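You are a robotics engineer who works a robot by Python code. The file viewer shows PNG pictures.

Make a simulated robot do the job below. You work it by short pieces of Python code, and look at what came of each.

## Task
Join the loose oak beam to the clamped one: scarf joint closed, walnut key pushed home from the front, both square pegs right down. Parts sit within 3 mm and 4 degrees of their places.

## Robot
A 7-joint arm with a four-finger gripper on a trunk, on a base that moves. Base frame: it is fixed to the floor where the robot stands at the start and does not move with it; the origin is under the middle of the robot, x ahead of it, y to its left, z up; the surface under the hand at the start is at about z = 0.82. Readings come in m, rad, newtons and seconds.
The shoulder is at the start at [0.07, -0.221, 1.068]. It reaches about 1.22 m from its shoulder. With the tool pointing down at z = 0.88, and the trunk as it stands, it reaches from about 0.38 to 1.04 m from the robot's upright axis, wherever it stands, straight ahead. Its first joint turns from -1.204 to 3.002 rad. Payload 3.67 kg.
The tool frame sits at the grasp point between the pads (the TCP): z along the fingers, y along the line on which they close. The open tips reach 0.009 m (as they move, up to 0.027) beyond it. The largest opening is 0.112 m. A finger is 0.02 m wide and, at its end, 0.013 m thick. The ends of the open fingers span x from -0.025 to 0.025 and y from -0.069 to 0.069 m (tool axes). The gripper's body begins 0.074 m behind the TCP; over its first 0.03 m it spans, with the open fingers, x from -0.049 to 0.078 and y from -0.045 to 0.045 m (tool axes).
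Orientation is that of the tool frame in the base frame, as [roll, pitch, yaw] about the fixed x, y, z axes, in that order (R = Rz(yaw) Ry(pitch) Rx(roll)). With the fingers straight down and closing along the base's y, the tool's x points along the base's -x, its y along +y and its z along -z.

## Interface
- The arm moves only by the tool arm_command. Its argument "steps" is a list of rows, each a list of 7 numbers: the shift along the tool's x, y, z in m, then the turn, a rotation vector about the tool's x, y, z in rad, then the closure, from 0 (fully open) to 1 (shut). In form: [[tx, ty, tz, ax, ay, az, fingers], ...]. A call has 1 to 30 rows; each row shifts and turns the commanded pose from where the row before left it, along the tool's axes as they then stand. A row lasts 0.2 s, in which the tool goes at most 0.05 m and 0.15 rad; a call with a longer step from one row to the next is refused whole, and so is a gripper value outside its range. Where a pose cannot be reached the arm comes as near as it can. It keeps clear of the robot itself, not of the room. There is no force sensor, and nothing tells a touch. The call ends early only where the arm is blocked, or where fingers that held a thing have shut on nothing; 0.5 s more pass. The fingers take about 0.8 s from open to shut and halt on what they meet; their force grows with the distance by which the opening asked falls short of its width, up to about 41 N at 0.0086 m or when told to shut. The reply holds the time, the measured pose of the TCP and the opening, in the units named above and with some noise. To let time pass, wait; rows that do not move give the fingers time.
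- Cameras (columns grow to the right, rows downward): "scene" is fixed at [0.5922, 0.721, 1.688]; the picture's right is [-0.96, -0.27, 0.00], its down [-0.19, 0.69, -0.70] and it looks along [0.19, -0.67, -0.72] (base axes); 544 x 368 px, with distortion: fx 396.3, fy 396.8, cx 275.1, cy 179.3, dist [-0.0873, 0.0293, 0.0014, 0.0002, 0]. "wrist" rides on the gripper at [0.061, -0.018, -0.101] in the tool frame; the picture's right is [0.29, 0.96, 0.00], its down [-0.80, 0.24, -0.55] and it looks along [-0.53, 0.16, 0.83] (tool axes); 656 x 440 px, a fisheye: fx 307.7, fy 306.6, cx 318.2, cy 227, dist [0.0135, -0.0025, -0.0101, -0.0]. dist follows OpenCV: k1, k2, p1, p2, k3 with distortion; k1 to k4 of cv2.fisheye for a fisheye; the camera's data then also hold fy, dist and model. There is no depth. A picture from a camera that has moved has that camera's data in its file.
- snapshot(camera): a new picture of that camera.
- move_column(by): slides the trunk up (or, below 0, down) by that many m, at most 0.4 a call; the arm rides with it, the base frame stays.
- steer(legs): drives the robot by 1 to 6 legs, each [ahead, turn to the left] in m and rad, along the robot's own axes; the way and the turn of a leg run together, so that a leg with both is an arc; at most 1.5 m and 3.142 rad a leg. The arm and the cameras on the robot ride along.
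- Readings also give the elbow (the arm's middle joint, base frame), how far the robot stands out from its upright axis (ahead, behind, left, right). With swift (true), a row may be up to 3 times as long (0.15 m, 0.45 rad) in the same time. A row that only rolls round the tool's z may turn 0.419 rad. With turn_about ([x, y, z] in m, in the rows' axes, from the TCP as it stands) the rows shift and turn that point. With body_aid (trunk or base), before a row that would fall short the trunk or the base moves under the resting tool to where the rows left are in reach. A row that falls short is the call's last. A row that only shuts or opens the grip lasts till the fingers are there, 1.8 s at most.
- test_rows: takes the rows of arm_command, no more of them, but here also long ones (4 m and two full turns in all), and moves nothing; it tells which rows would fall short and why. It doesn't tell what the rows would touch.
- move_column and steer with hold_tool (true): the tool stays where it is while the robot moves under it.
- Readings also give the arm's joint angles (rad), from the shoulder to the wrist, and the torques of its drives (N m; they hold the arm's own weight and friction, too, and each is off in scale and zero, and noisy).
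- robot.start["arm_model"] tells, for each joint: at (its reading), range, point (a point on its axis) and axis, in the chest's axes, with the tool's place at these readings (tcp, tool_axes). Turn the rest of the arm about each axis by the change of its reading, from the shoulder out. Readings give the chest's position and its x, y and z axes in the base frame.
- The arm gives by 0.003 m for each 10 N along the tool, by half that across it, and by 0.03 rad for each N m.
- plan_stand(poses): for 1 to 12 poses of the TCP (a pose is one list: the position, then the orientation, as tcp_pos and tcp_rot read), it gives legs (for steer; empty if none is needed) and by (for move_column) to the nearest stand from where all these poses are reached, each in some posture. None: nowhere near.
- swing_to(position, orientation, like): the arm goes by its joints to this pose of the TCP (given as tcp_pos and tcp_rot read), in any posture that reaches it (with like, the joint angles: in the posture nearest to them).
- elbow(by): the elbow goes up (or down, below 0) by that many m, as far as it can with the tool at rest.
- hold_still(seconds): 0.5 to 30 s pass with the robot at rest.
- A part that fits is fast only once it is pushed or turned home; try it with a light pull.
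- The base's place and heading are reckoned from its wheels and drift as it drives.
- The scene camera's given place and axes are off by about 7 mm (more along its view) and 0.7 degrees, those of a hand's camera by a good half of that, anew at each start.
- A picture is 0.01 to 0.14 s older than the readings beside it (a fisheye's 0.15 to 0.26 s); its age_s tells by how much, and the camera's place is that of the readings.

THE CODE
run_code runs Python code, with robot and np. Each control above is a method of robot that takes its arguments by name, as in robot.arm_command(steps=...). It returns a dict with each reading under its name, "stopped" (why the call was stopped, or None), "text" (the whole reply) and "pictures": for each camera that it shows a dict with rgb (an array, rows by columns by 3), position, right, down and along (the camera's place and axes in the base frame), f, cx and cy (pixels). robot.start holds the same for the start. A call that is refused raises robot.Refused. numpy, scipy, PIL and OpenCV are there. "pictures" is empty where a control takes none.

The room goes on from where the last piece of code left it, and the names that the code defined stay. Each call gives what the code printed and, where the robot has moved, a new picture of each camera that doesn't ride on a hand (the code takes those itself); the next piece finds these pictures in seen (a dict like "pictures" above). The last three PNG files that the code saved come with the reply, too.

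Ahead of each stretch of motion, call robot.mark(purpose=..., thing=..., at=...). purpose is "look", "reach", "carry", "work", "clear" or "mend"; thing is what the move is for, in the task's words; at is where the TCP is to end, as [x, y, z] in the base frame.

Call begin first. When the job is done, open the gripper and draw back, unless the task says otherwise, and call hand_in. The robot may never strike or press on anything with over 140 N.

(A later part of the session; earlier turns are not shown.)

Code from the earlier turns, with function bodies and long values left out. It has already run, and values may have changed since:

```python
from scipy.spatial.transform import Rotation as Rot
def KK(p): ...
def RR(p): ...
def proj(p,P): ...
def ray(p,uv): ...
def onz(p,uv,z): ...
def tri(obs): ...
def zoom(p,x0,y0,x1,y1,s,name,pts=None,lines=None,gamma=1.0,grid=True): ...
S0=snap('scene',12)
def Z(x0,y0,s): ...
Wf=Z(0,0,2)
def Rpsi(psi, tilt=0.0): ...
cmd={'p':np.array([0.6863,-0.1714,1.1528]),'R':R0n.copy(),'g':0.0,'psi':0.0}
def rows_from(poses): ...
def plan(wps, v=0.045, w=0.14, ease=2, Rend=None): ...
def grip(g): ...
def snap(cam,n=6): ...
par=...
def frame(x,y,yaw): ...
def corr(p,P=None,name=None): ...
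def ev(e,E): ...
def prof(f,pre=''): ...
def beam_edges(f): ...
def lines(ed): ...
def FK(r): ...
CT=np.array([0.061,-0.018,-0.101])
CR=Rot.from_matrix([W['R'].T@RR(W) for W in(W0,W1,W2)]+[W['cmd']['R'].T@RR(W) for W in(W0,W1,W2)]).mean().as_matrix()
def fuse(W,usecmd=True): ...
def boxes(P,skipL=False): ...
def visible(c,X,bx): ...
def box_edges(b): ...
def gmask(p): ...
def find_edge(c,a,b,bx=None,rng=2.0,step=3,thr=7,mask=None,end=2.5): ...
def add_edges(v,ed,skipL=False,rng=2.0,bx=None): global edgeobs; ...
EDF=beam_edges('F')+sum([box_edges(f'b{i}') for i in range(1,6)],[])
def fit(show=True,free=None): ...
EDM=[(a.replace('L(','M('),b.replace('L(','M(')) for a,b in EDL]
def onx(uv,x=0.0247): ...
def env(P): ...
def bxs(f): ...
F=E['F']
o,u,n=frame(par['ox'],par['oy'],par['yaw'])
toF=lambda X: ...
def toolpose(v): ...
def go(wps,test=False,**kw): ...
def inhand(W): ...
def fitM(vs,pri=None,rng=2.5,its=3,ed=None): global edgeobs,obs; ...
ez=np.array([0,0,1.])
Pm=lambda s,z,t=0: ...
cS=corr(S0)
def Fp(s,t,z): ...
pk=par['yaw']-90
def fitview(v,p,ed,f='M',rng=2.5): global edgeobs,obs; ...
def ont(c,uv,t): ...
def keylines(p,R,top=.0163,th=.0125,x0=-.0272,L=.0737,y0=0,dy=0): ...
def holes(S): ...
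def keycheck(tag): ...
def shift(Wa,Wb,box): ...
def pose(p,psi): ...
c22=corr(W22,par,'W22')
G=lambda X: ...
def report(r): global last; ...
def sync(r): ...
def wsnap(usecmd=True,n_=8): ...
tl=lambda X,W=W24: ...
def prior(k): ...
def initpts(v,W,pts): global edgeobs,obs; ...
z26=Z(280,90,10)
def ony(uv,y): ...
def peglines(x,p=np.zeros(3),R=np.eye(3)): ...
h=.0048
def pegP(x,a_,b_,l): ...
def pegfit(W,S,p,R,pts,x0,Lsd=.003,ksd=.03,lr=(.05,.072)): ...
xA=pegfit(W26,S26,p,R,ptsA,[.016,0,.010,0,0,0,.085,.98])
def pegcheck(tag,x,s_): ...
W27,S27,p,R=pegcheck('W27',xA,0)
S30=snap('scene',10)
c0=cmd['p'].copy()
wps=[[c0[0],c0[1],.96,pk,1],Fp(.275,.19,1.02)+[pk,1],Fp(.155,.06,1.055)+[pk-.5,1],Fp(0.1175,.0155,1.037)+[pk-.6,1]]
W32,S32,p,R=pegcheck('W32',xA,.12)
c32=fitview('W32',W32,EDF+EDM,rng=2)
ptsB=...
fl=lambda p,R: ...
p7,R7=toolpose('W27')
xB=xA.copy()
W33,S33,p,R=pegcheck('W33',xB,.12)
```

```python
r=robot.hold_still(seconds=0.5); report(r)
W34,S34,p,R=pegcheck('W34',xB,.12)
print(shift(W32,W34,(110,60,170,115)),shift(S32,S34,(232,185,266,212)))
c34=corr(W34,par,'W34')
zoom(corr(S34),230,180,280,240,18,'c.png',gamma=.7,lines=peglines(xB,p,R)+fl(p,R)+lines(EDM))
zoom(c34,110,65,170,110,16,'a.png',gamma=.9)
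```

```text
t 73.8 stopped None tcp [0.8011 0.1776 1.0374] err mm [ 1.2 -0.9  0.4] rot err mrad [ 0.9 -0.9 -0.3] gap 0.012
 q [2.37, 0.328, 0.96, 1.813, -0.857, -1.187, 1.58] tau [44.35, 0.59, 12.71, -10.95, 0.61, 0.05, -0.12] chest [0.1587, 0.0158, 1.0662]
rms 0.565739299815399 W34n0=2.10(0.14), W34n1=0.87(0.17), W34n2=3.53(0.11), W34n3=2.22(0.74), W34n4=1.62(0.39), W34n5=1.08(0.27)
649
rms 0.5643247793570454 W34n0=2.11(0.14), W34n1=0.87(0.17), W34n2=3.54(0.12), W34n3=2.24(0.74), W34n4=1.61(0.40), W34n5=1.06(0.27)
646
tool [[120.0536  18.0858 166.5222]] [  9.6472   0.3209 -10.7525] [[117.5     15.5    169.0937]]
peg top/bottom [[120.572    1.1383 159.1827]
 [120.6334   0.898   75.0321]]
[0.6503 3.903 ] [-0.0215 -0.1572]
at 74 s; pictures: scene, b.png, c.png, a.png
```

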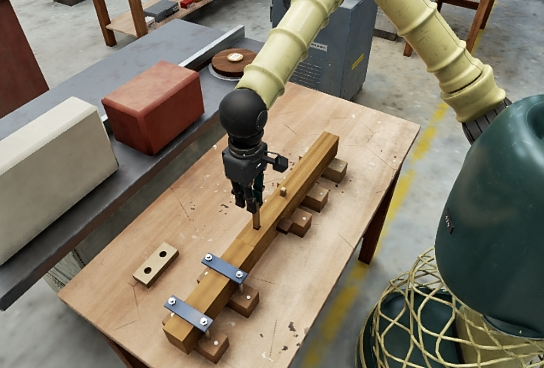

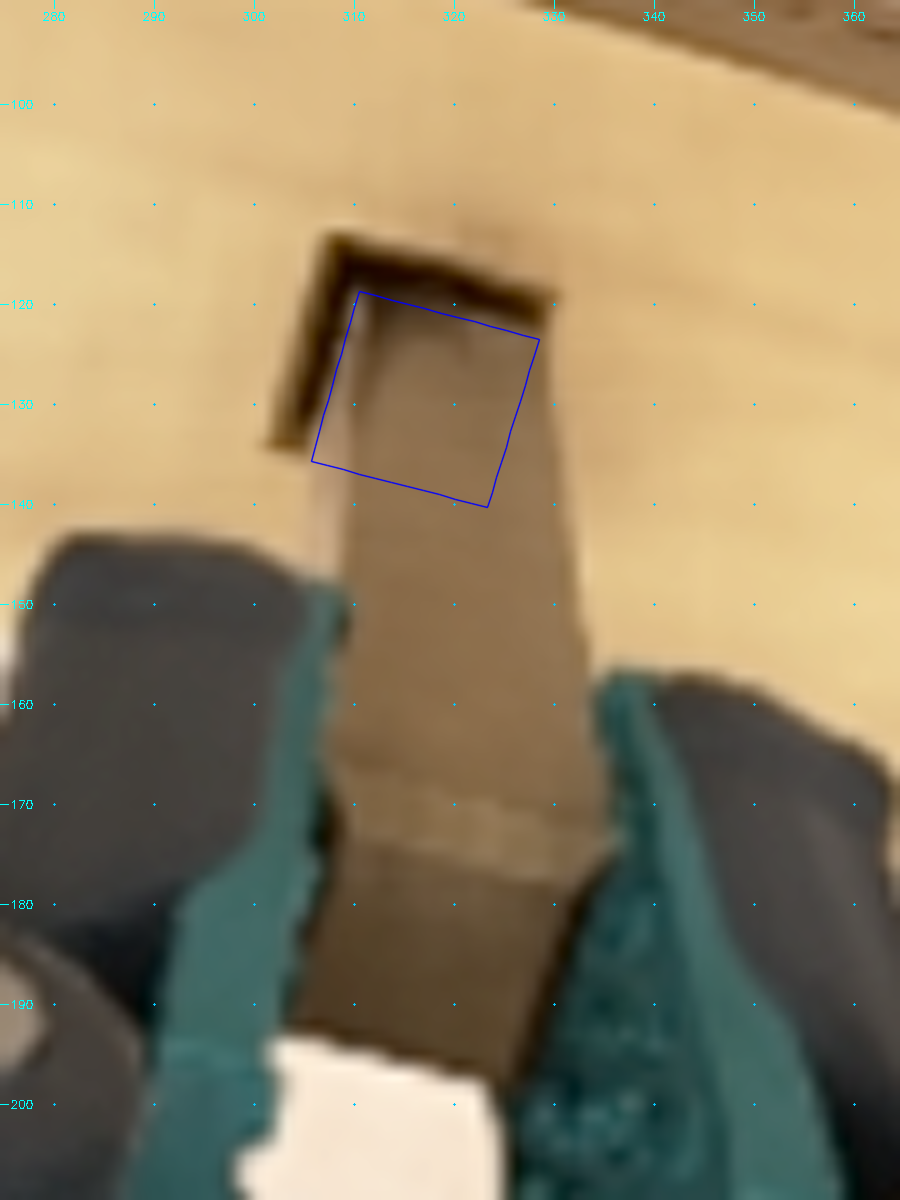

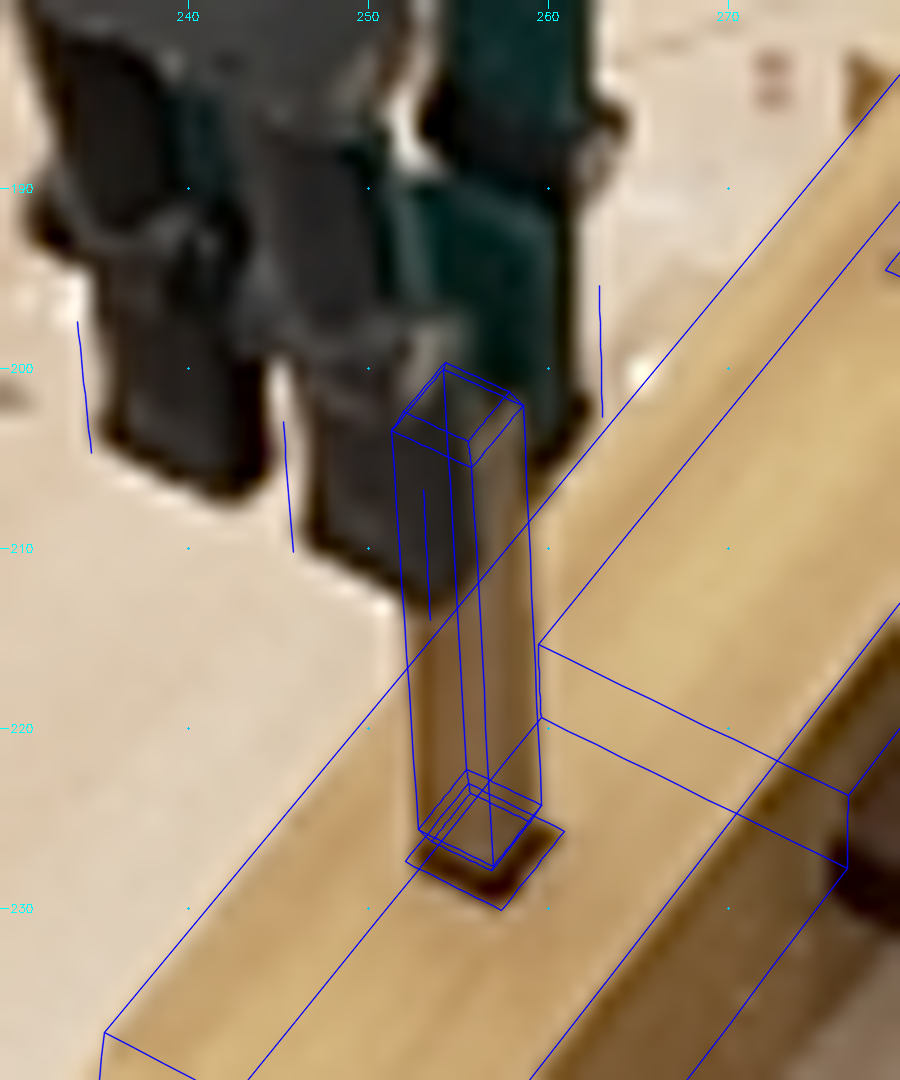

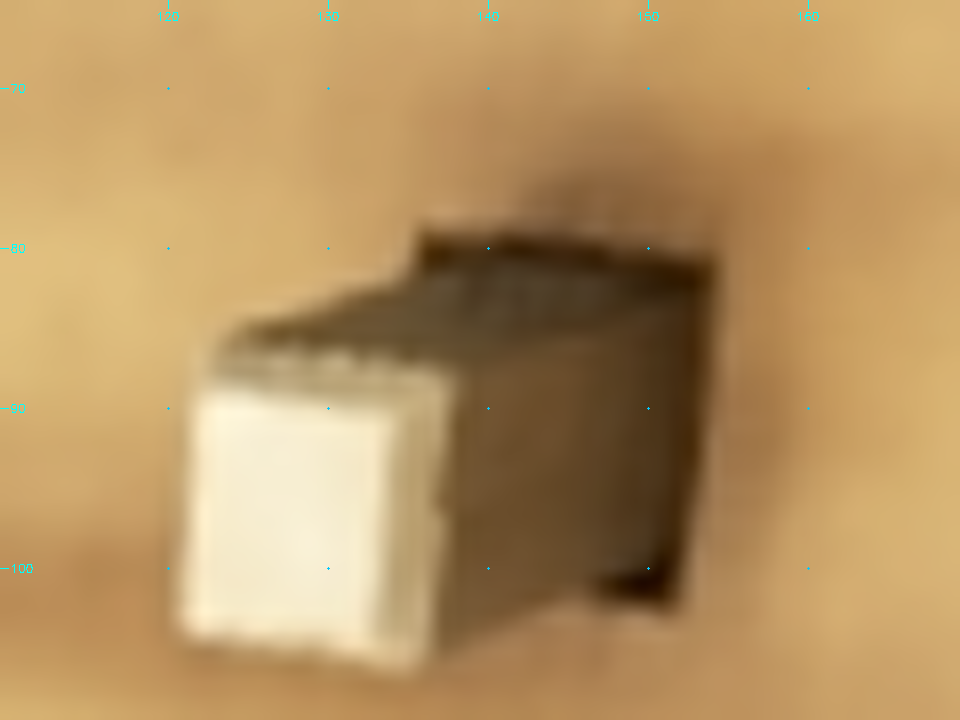

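```python
pb=cmd['p']-u*.0012-n*.0003; pps=cmd['psi']; pb2=pb-n*.0006
robot.mark(purpose='work',thing='second square peg',at=list(pb2-ez*.065))
r=go([list(pb-ez*.002)+[pps,1],list(pb-ez*.012)+[pps,1],list(pb2-ez*.035)+[pps,1],list(pb2-ez*.056)+[pps,1]],v=.006,ease=2)
dz=(G(r['tcp_pos'])-cmd['p'])[2]
if dz<.003 and not r['stopped']:
    r=go([list(pb2-ez*.0695)+[pps,1]],v=.004,ease=1)
W35,S35,p,R=pegcheck('W35',xB,.12)
print(shift(W34,W35,(310,162,332,188)))
```

```text
t 76.6 stopped None tcp [0.798  0.1771 0.9833] err mm [-0.8 -0.5  2.3] rot err mrad [ 2.5 -2.4 -0.3] gap 0.012
 q [2.33, 0.312, 0.915, 1.857, -0.908, -1.096, 1.613] tau [44.92, 0.74, 12.56, -8.34, 0.59, -0.4, -0.16] chest [0.1573, 0.0155, 1.0674]
t 77.7 stopped None tcp [0.7977 0.1778 0.9723] err mm [-1.1  0.2  4.8] rot err mrad [ 3.2 -3.7  0.7] gap 0.012
 q [2.318, 0.311, 0.911, 1.861, -0.923, -1.084, 1.621] tau [39.66, -0.92, 10.51, -7.04, 1.26, -0.41, -0.08] chest [0.157, 0.0153, 1.0658]
rms 0.790388256093589 W35n0=1.86(0.18), W35n1=3.35(0.14), W35n2=2.59(0.09), W35n3=5.79(0.78), W35n4=2.61(0.55), W35n5=0.30(0.33)
546
rms 0.7798429086026558 W35n0=1.83(0.18), W35n1=3.35(0.14), W35n2=2.59(0.09), W35n3=5.80(0.78), W35n4=2.66(0.55), W35n5=0.34(0.32)
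547
tool [[118.8521  17.1304 101.8749]] [11.6819  1.1775 -9.5489] [[116.3     14.6     99.5937]]
peg top/bottom [[119.3628   0.1723  94.5593]
 [119.5704  -0.182   10.4093]]
[-0.4081  2.812 ]
at 78 s; pictures: scene, a.png, b.png, c.png
```

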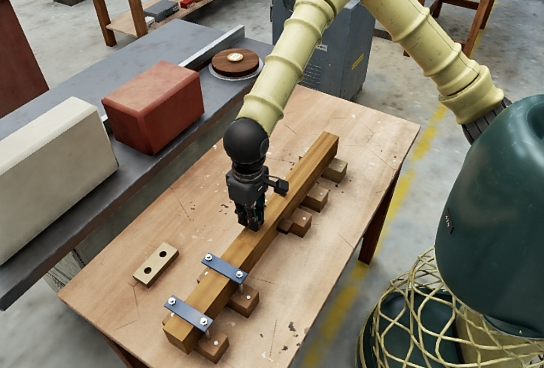

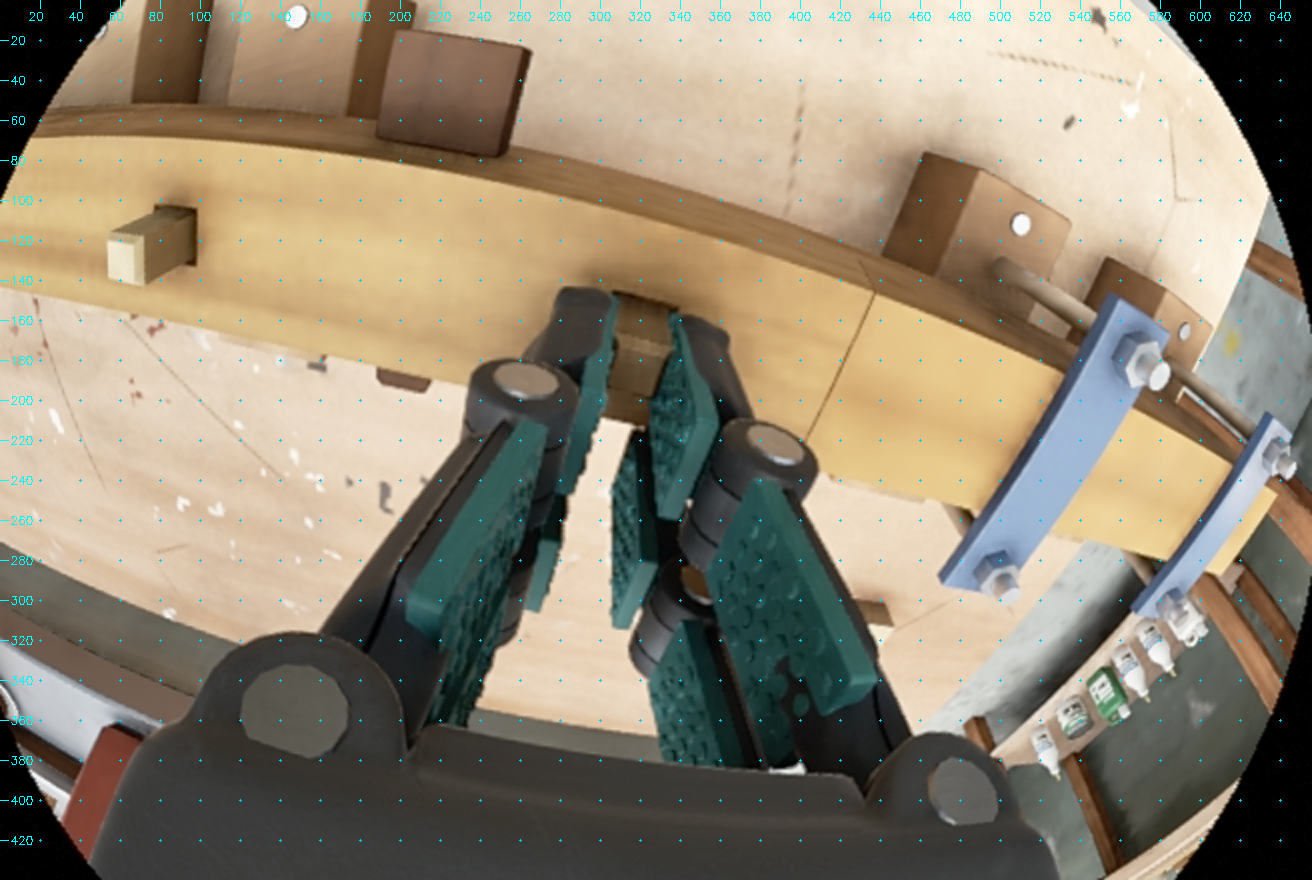

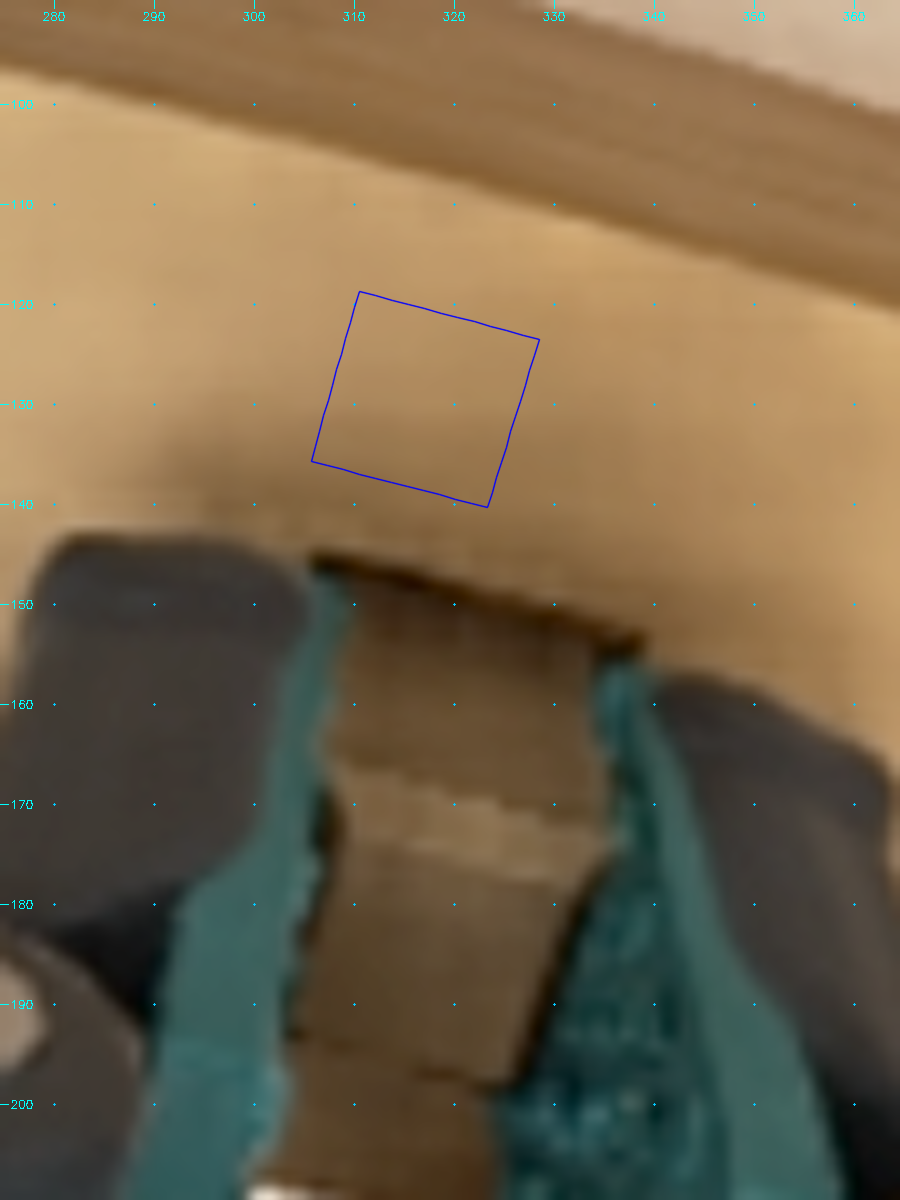

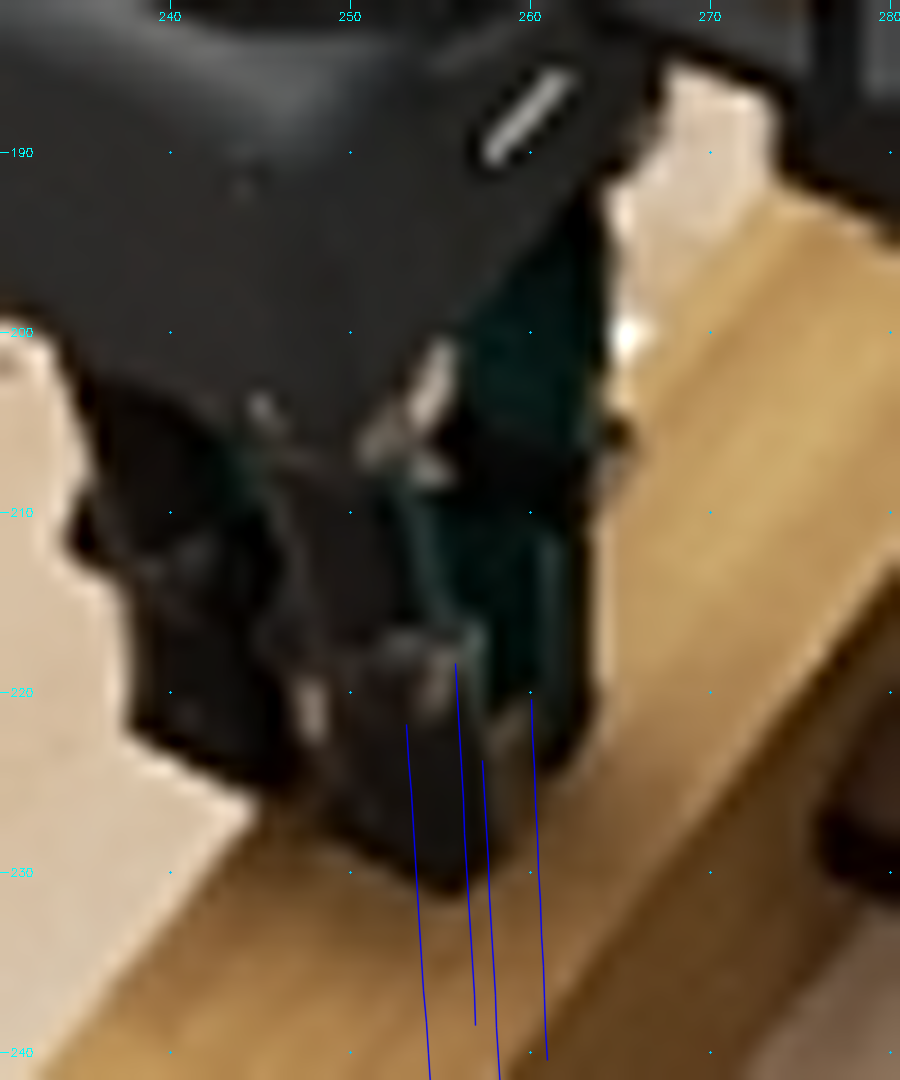

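```python
end=Fp(.075,-.075,1.10)
robot.mark(purpose='clear',thing='second square peg',at=end)
r=go([list(pb2-ez*.0665)+[pps,1]],v=.006,ease=0)
r=grip(.6)
r=go([list(pb2-ez*.02)+[pps,.5],end+[pps,0]],v=.035,ease=2,Rend=[0,0,0])
r=robot.hold_still(seconds=0.5); report(r)
W36=wsnap(); S36=snap('scene',12)
for i in range(6): par[f'W36n{i}']=par[f'W34n{i}']
c36=fitview('W36',W36,EDF+EDM,rng=3.5)
fitM({'S36':S36,'W36':W36},pri={'mrs':(0,.003),'mrt':(0,.003)},ed=EDF+EDM[:-8])
c36=corr(W36,par,'W36')
zoom(c36,0,0,656,440,2,'a.png',gamma=.8)
zoom(c36,200,100,440,260,6,'b.png',gamma=.7)
zoom(corr(S36),215,120,365,280,8,'c.png',gamma=.7)
```

```text
t 78.2 stopped None tcp [0.7977 0.1778 0.9723] err mm [-1.1  0.2  1.8] rot err mrad [ 1.3 -3.1  0.7] gap 0.012
 q [2.32, 0.311, 0.911, 1.862, -0.922, -1.086, 1.621] tau [45.61, -0.64, 13.68, -7.98, 1.14, -0.38, -0.1] chest [0.1575, 0.0155, 1.0655]
t 79.0 stopped None tcp [0.7964 0.1767 0.9717] err mm [-2.4 -0.9  1.2] rot err mrad [ 1.3 -3.1  0.7] gap 0.0449
 q [2.32, 0.311, 0.911, 1.864, -0.922, -1.084, 1.621] tau [45.39, 0.64, 13.34, -10.54, 0.65, 0.15, 0.02] chest [0.1573, 0.0154, 1.0656]
t 80.9 stopped None tcp [0.7006 0.1605 1.1023] err mm [-0.8 -1.1  2.3] rot err mrad [-0.5 -1.6 -0.3] gap 0.1115
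 q [2.517, 0.375, 1.031, 1.97, -0.768, -1.232, 1.677] tau [38.43, -0.48, 11.81, -11.94, 0.51, 0.03, -0.07] chest [0.1574, 0.0153, 1.0663]
t 81.4 stopped None tcp [0.7007 0.1602 1.1019] err mm [-0.7 -1.4  1.9] rot err mrad [ 0.4 -1.8 -0.3] gap 0.1115
 q [2.517, 0.375, 1.03, 1.97, -0.77, -1.23, 1.677] tau [37.53, 0.43, 13.26, -12.65, 0.72, 0.14, -0.06] chest [0.1574, 0.0153, 1.0663]
rms 0.727310411617891 W36n0=2.13(0.24), W36n1=3.29(0.39), W36n2=3.04(0.17), W36n3=3.28(1.18), W36n4=1.44(0.52), W36n5=2.15(0.31)
556
rms 0.37200950599630594 ms=0.65(0.40), mt=-0.87(0.21), mz=1.74(0.36), mrs=-0.62(2.43), mrt=-0.47(2.55), mrz=1.20(1.46), W36n0=2.89(0.32), W36n1=1.47(0.46), W36n2=2.57(0.19), W36n3=-1.72(1.36), W36n4=-0.11(0.66), W36n5=0.69(0.35)
[227, 538]
holes [[ 120.6469   -1.1188   71.7682]
 [   0.647    -0.9744   71.8241]
 [-279.3527   -0.6373   71.9547]]
at 81 s; pictures: scene, a.png, b.png, c.png
```

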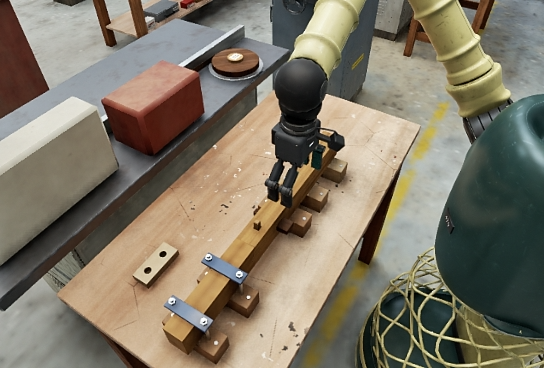

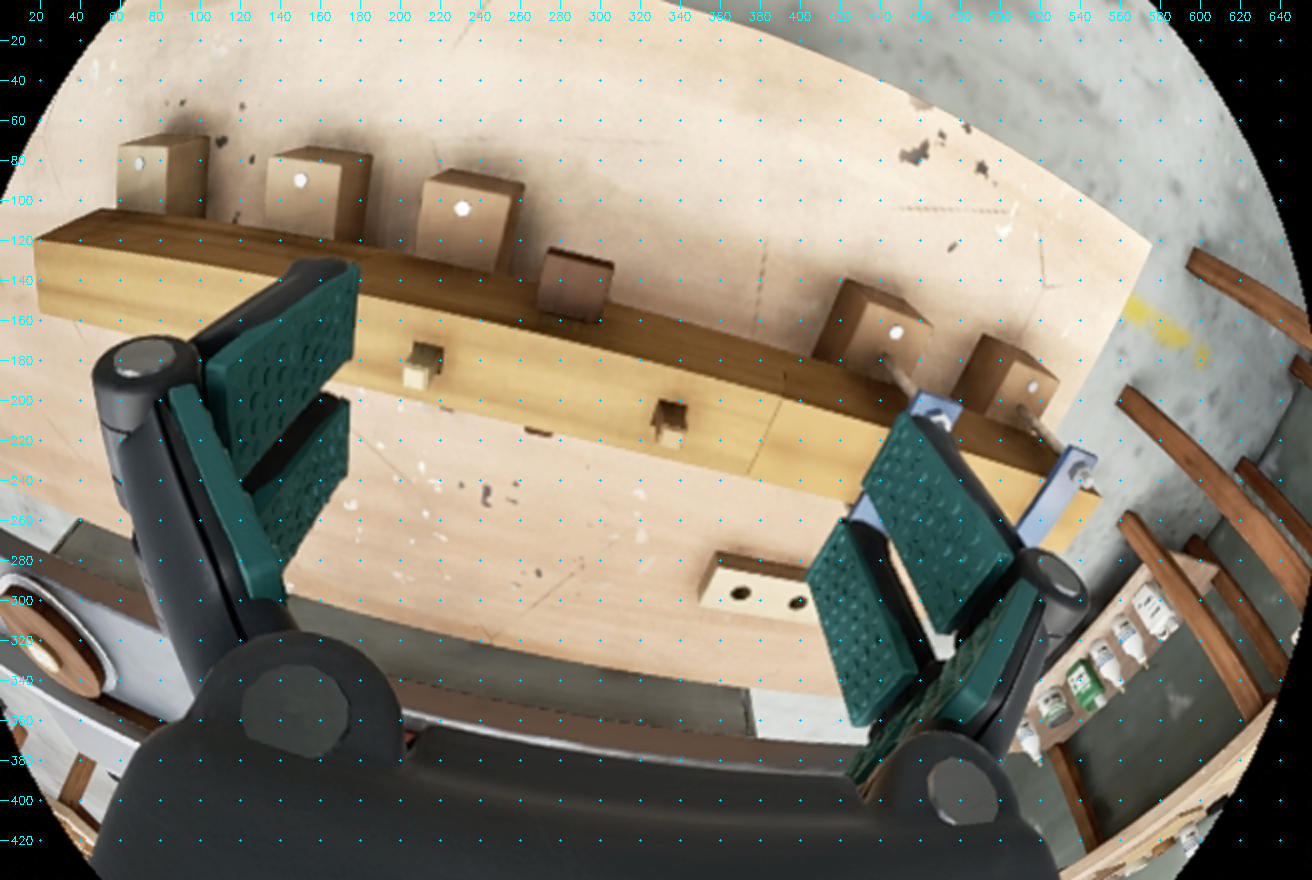

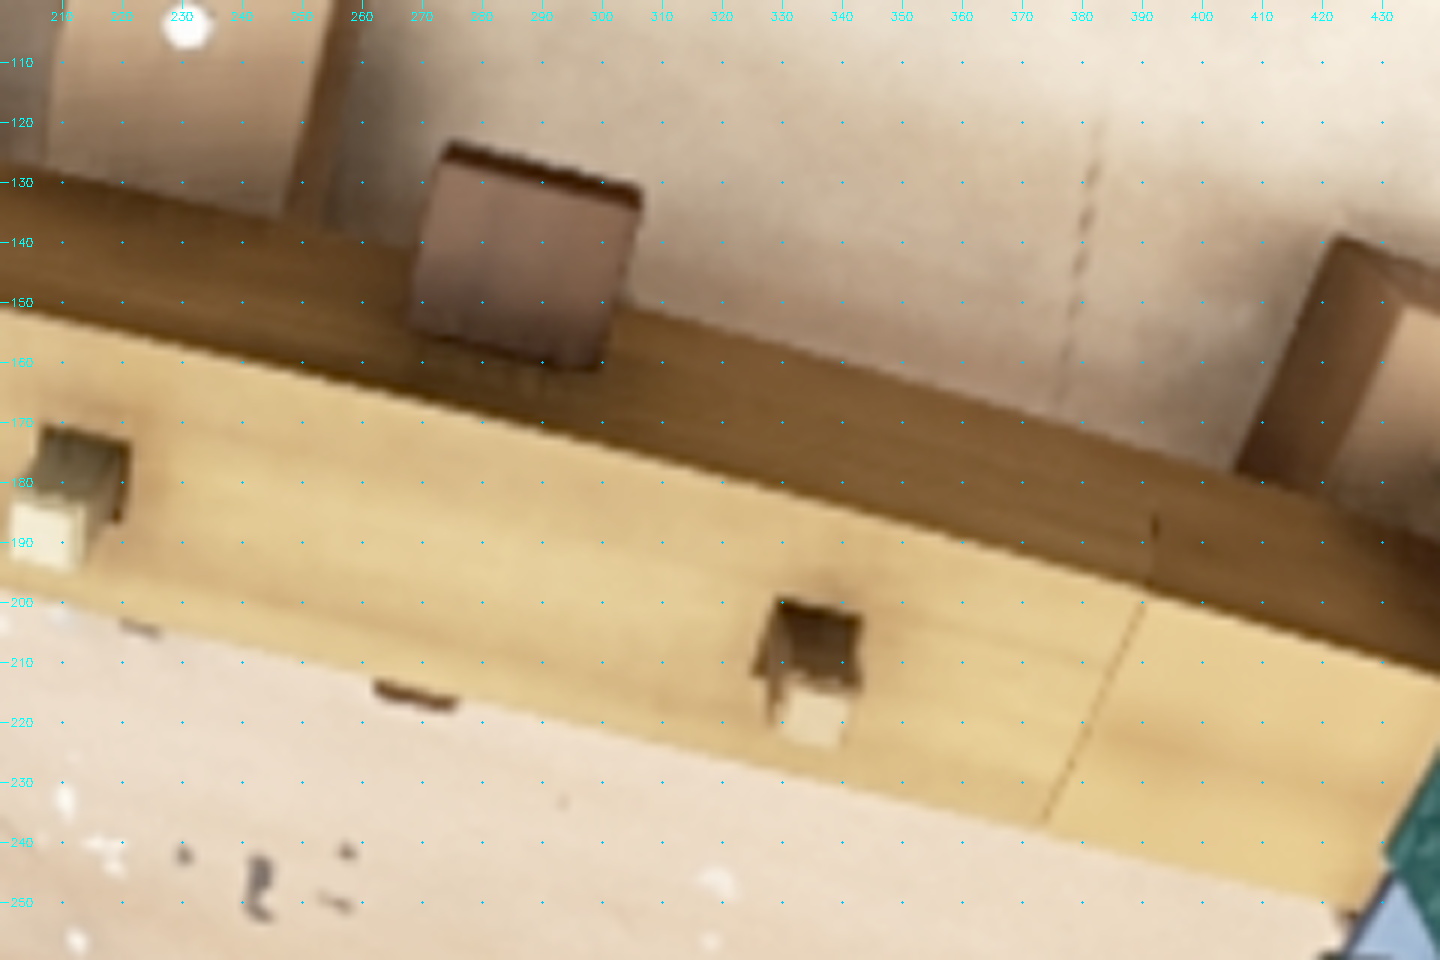

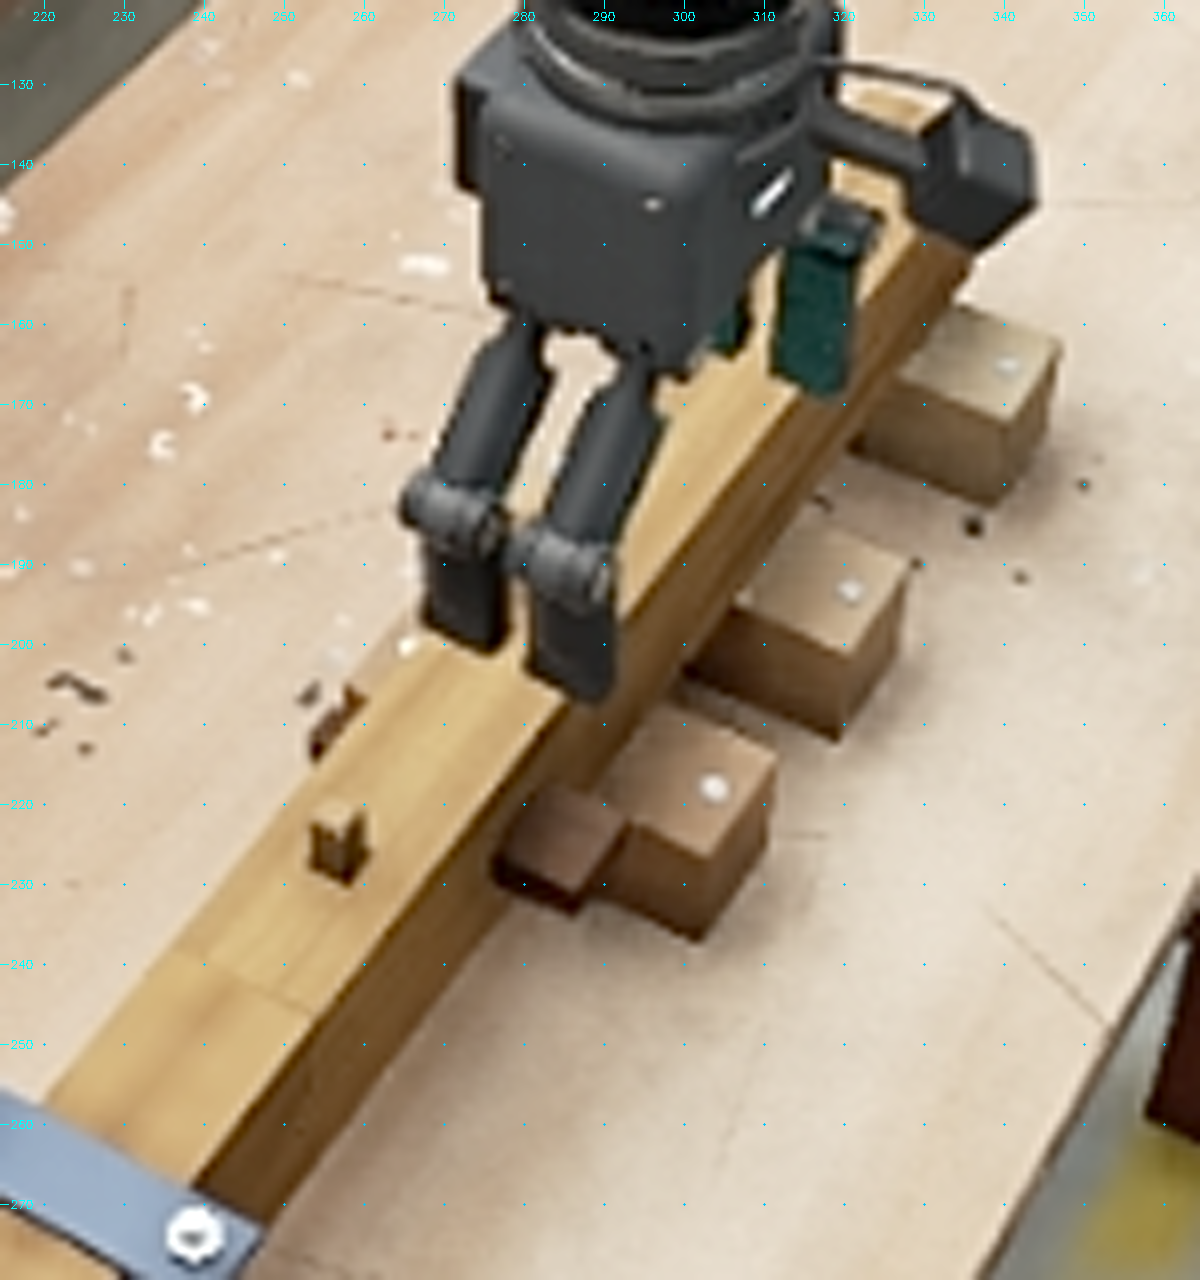

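```python
par.update(mz=0)
fitM({'S36':S36,'W36':W36},pri={'mrs':(0,.001),'mrt':(0,.001),'mz':(0,.00005)},ed=EDF+EDM[:-8])
c36=corr(W36,par,'W36'); z36=Z(200,100,6)
print('key shift px',shift(S30,S36,(276,220,290,235)))
print('key rear/shoulder',toF(onz(c36,[z36(438,162),z36(643,211),z36(408,328),z36(600,374)],F(0,0,.042)[2]))*1e3)
print('key then',toF(onz(c22,[Z(220,130,6)(*q) for q in((393,87),(650,155))],F(0,0,.042)[2]))*1e3)
z8=Z(215,120,8)
print('peg1',toF(tri([(c36,z36(42,535)),(c34,Z(110,65,16)(287,520)),(cS,z8(546,548))])[0])*1e3)
print('peg2',toF(tri([(c36,z36(815,717)),(cS,z8(336,815))])[0])*1e3)
print('holder shift',shift(S0,S36,(130,270,160,292)))
```

```text
rms 0.3965918280242715 ms=-1.59(0.52), mt=-0.10(0.13), mz=0.00(0.05), mrs=-0.06(0.97), mrt=0.10(0.99), mrz=0.92(0.84), W36n0=2.62(0.31), W36n1=1.42(0.45), W36n2=2.63(0.19), W36n3=-1.73(1.35), W36n4=0.36(0.65), W36n5=0.92(0.35)
[227, 539]
holes [[ 118.4078   -0.2869   70.1487]
 [  -1.5922   -0.1768   70.1367]
 [-281.592     0.0802   70.1087]]
key shift px [ 0.3855 -0.1086]
key rear/shoulder [[ 42.8487 -54.9657  42.    ]
 [ 76.5839 -55.3018  42.    ]
 [ 44.1969 -25.7492  42.    ]
 [ 77.0525 -25.9269  42.    ]]
key then [[ 43.0567 -54.5353  42.    ]
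 [ 76.169  -54.6113  42.    ]]
peg1 [[-0.6992  0.6511 91.1658]]
peg2 [[120.031   -0.1418  91.2575]]
holder shift [ 0.0273 -0.0739]
at 81 s; pictures: none, as the robot has not moved
```

Request:
hand_in()

```text
Handed in.
```

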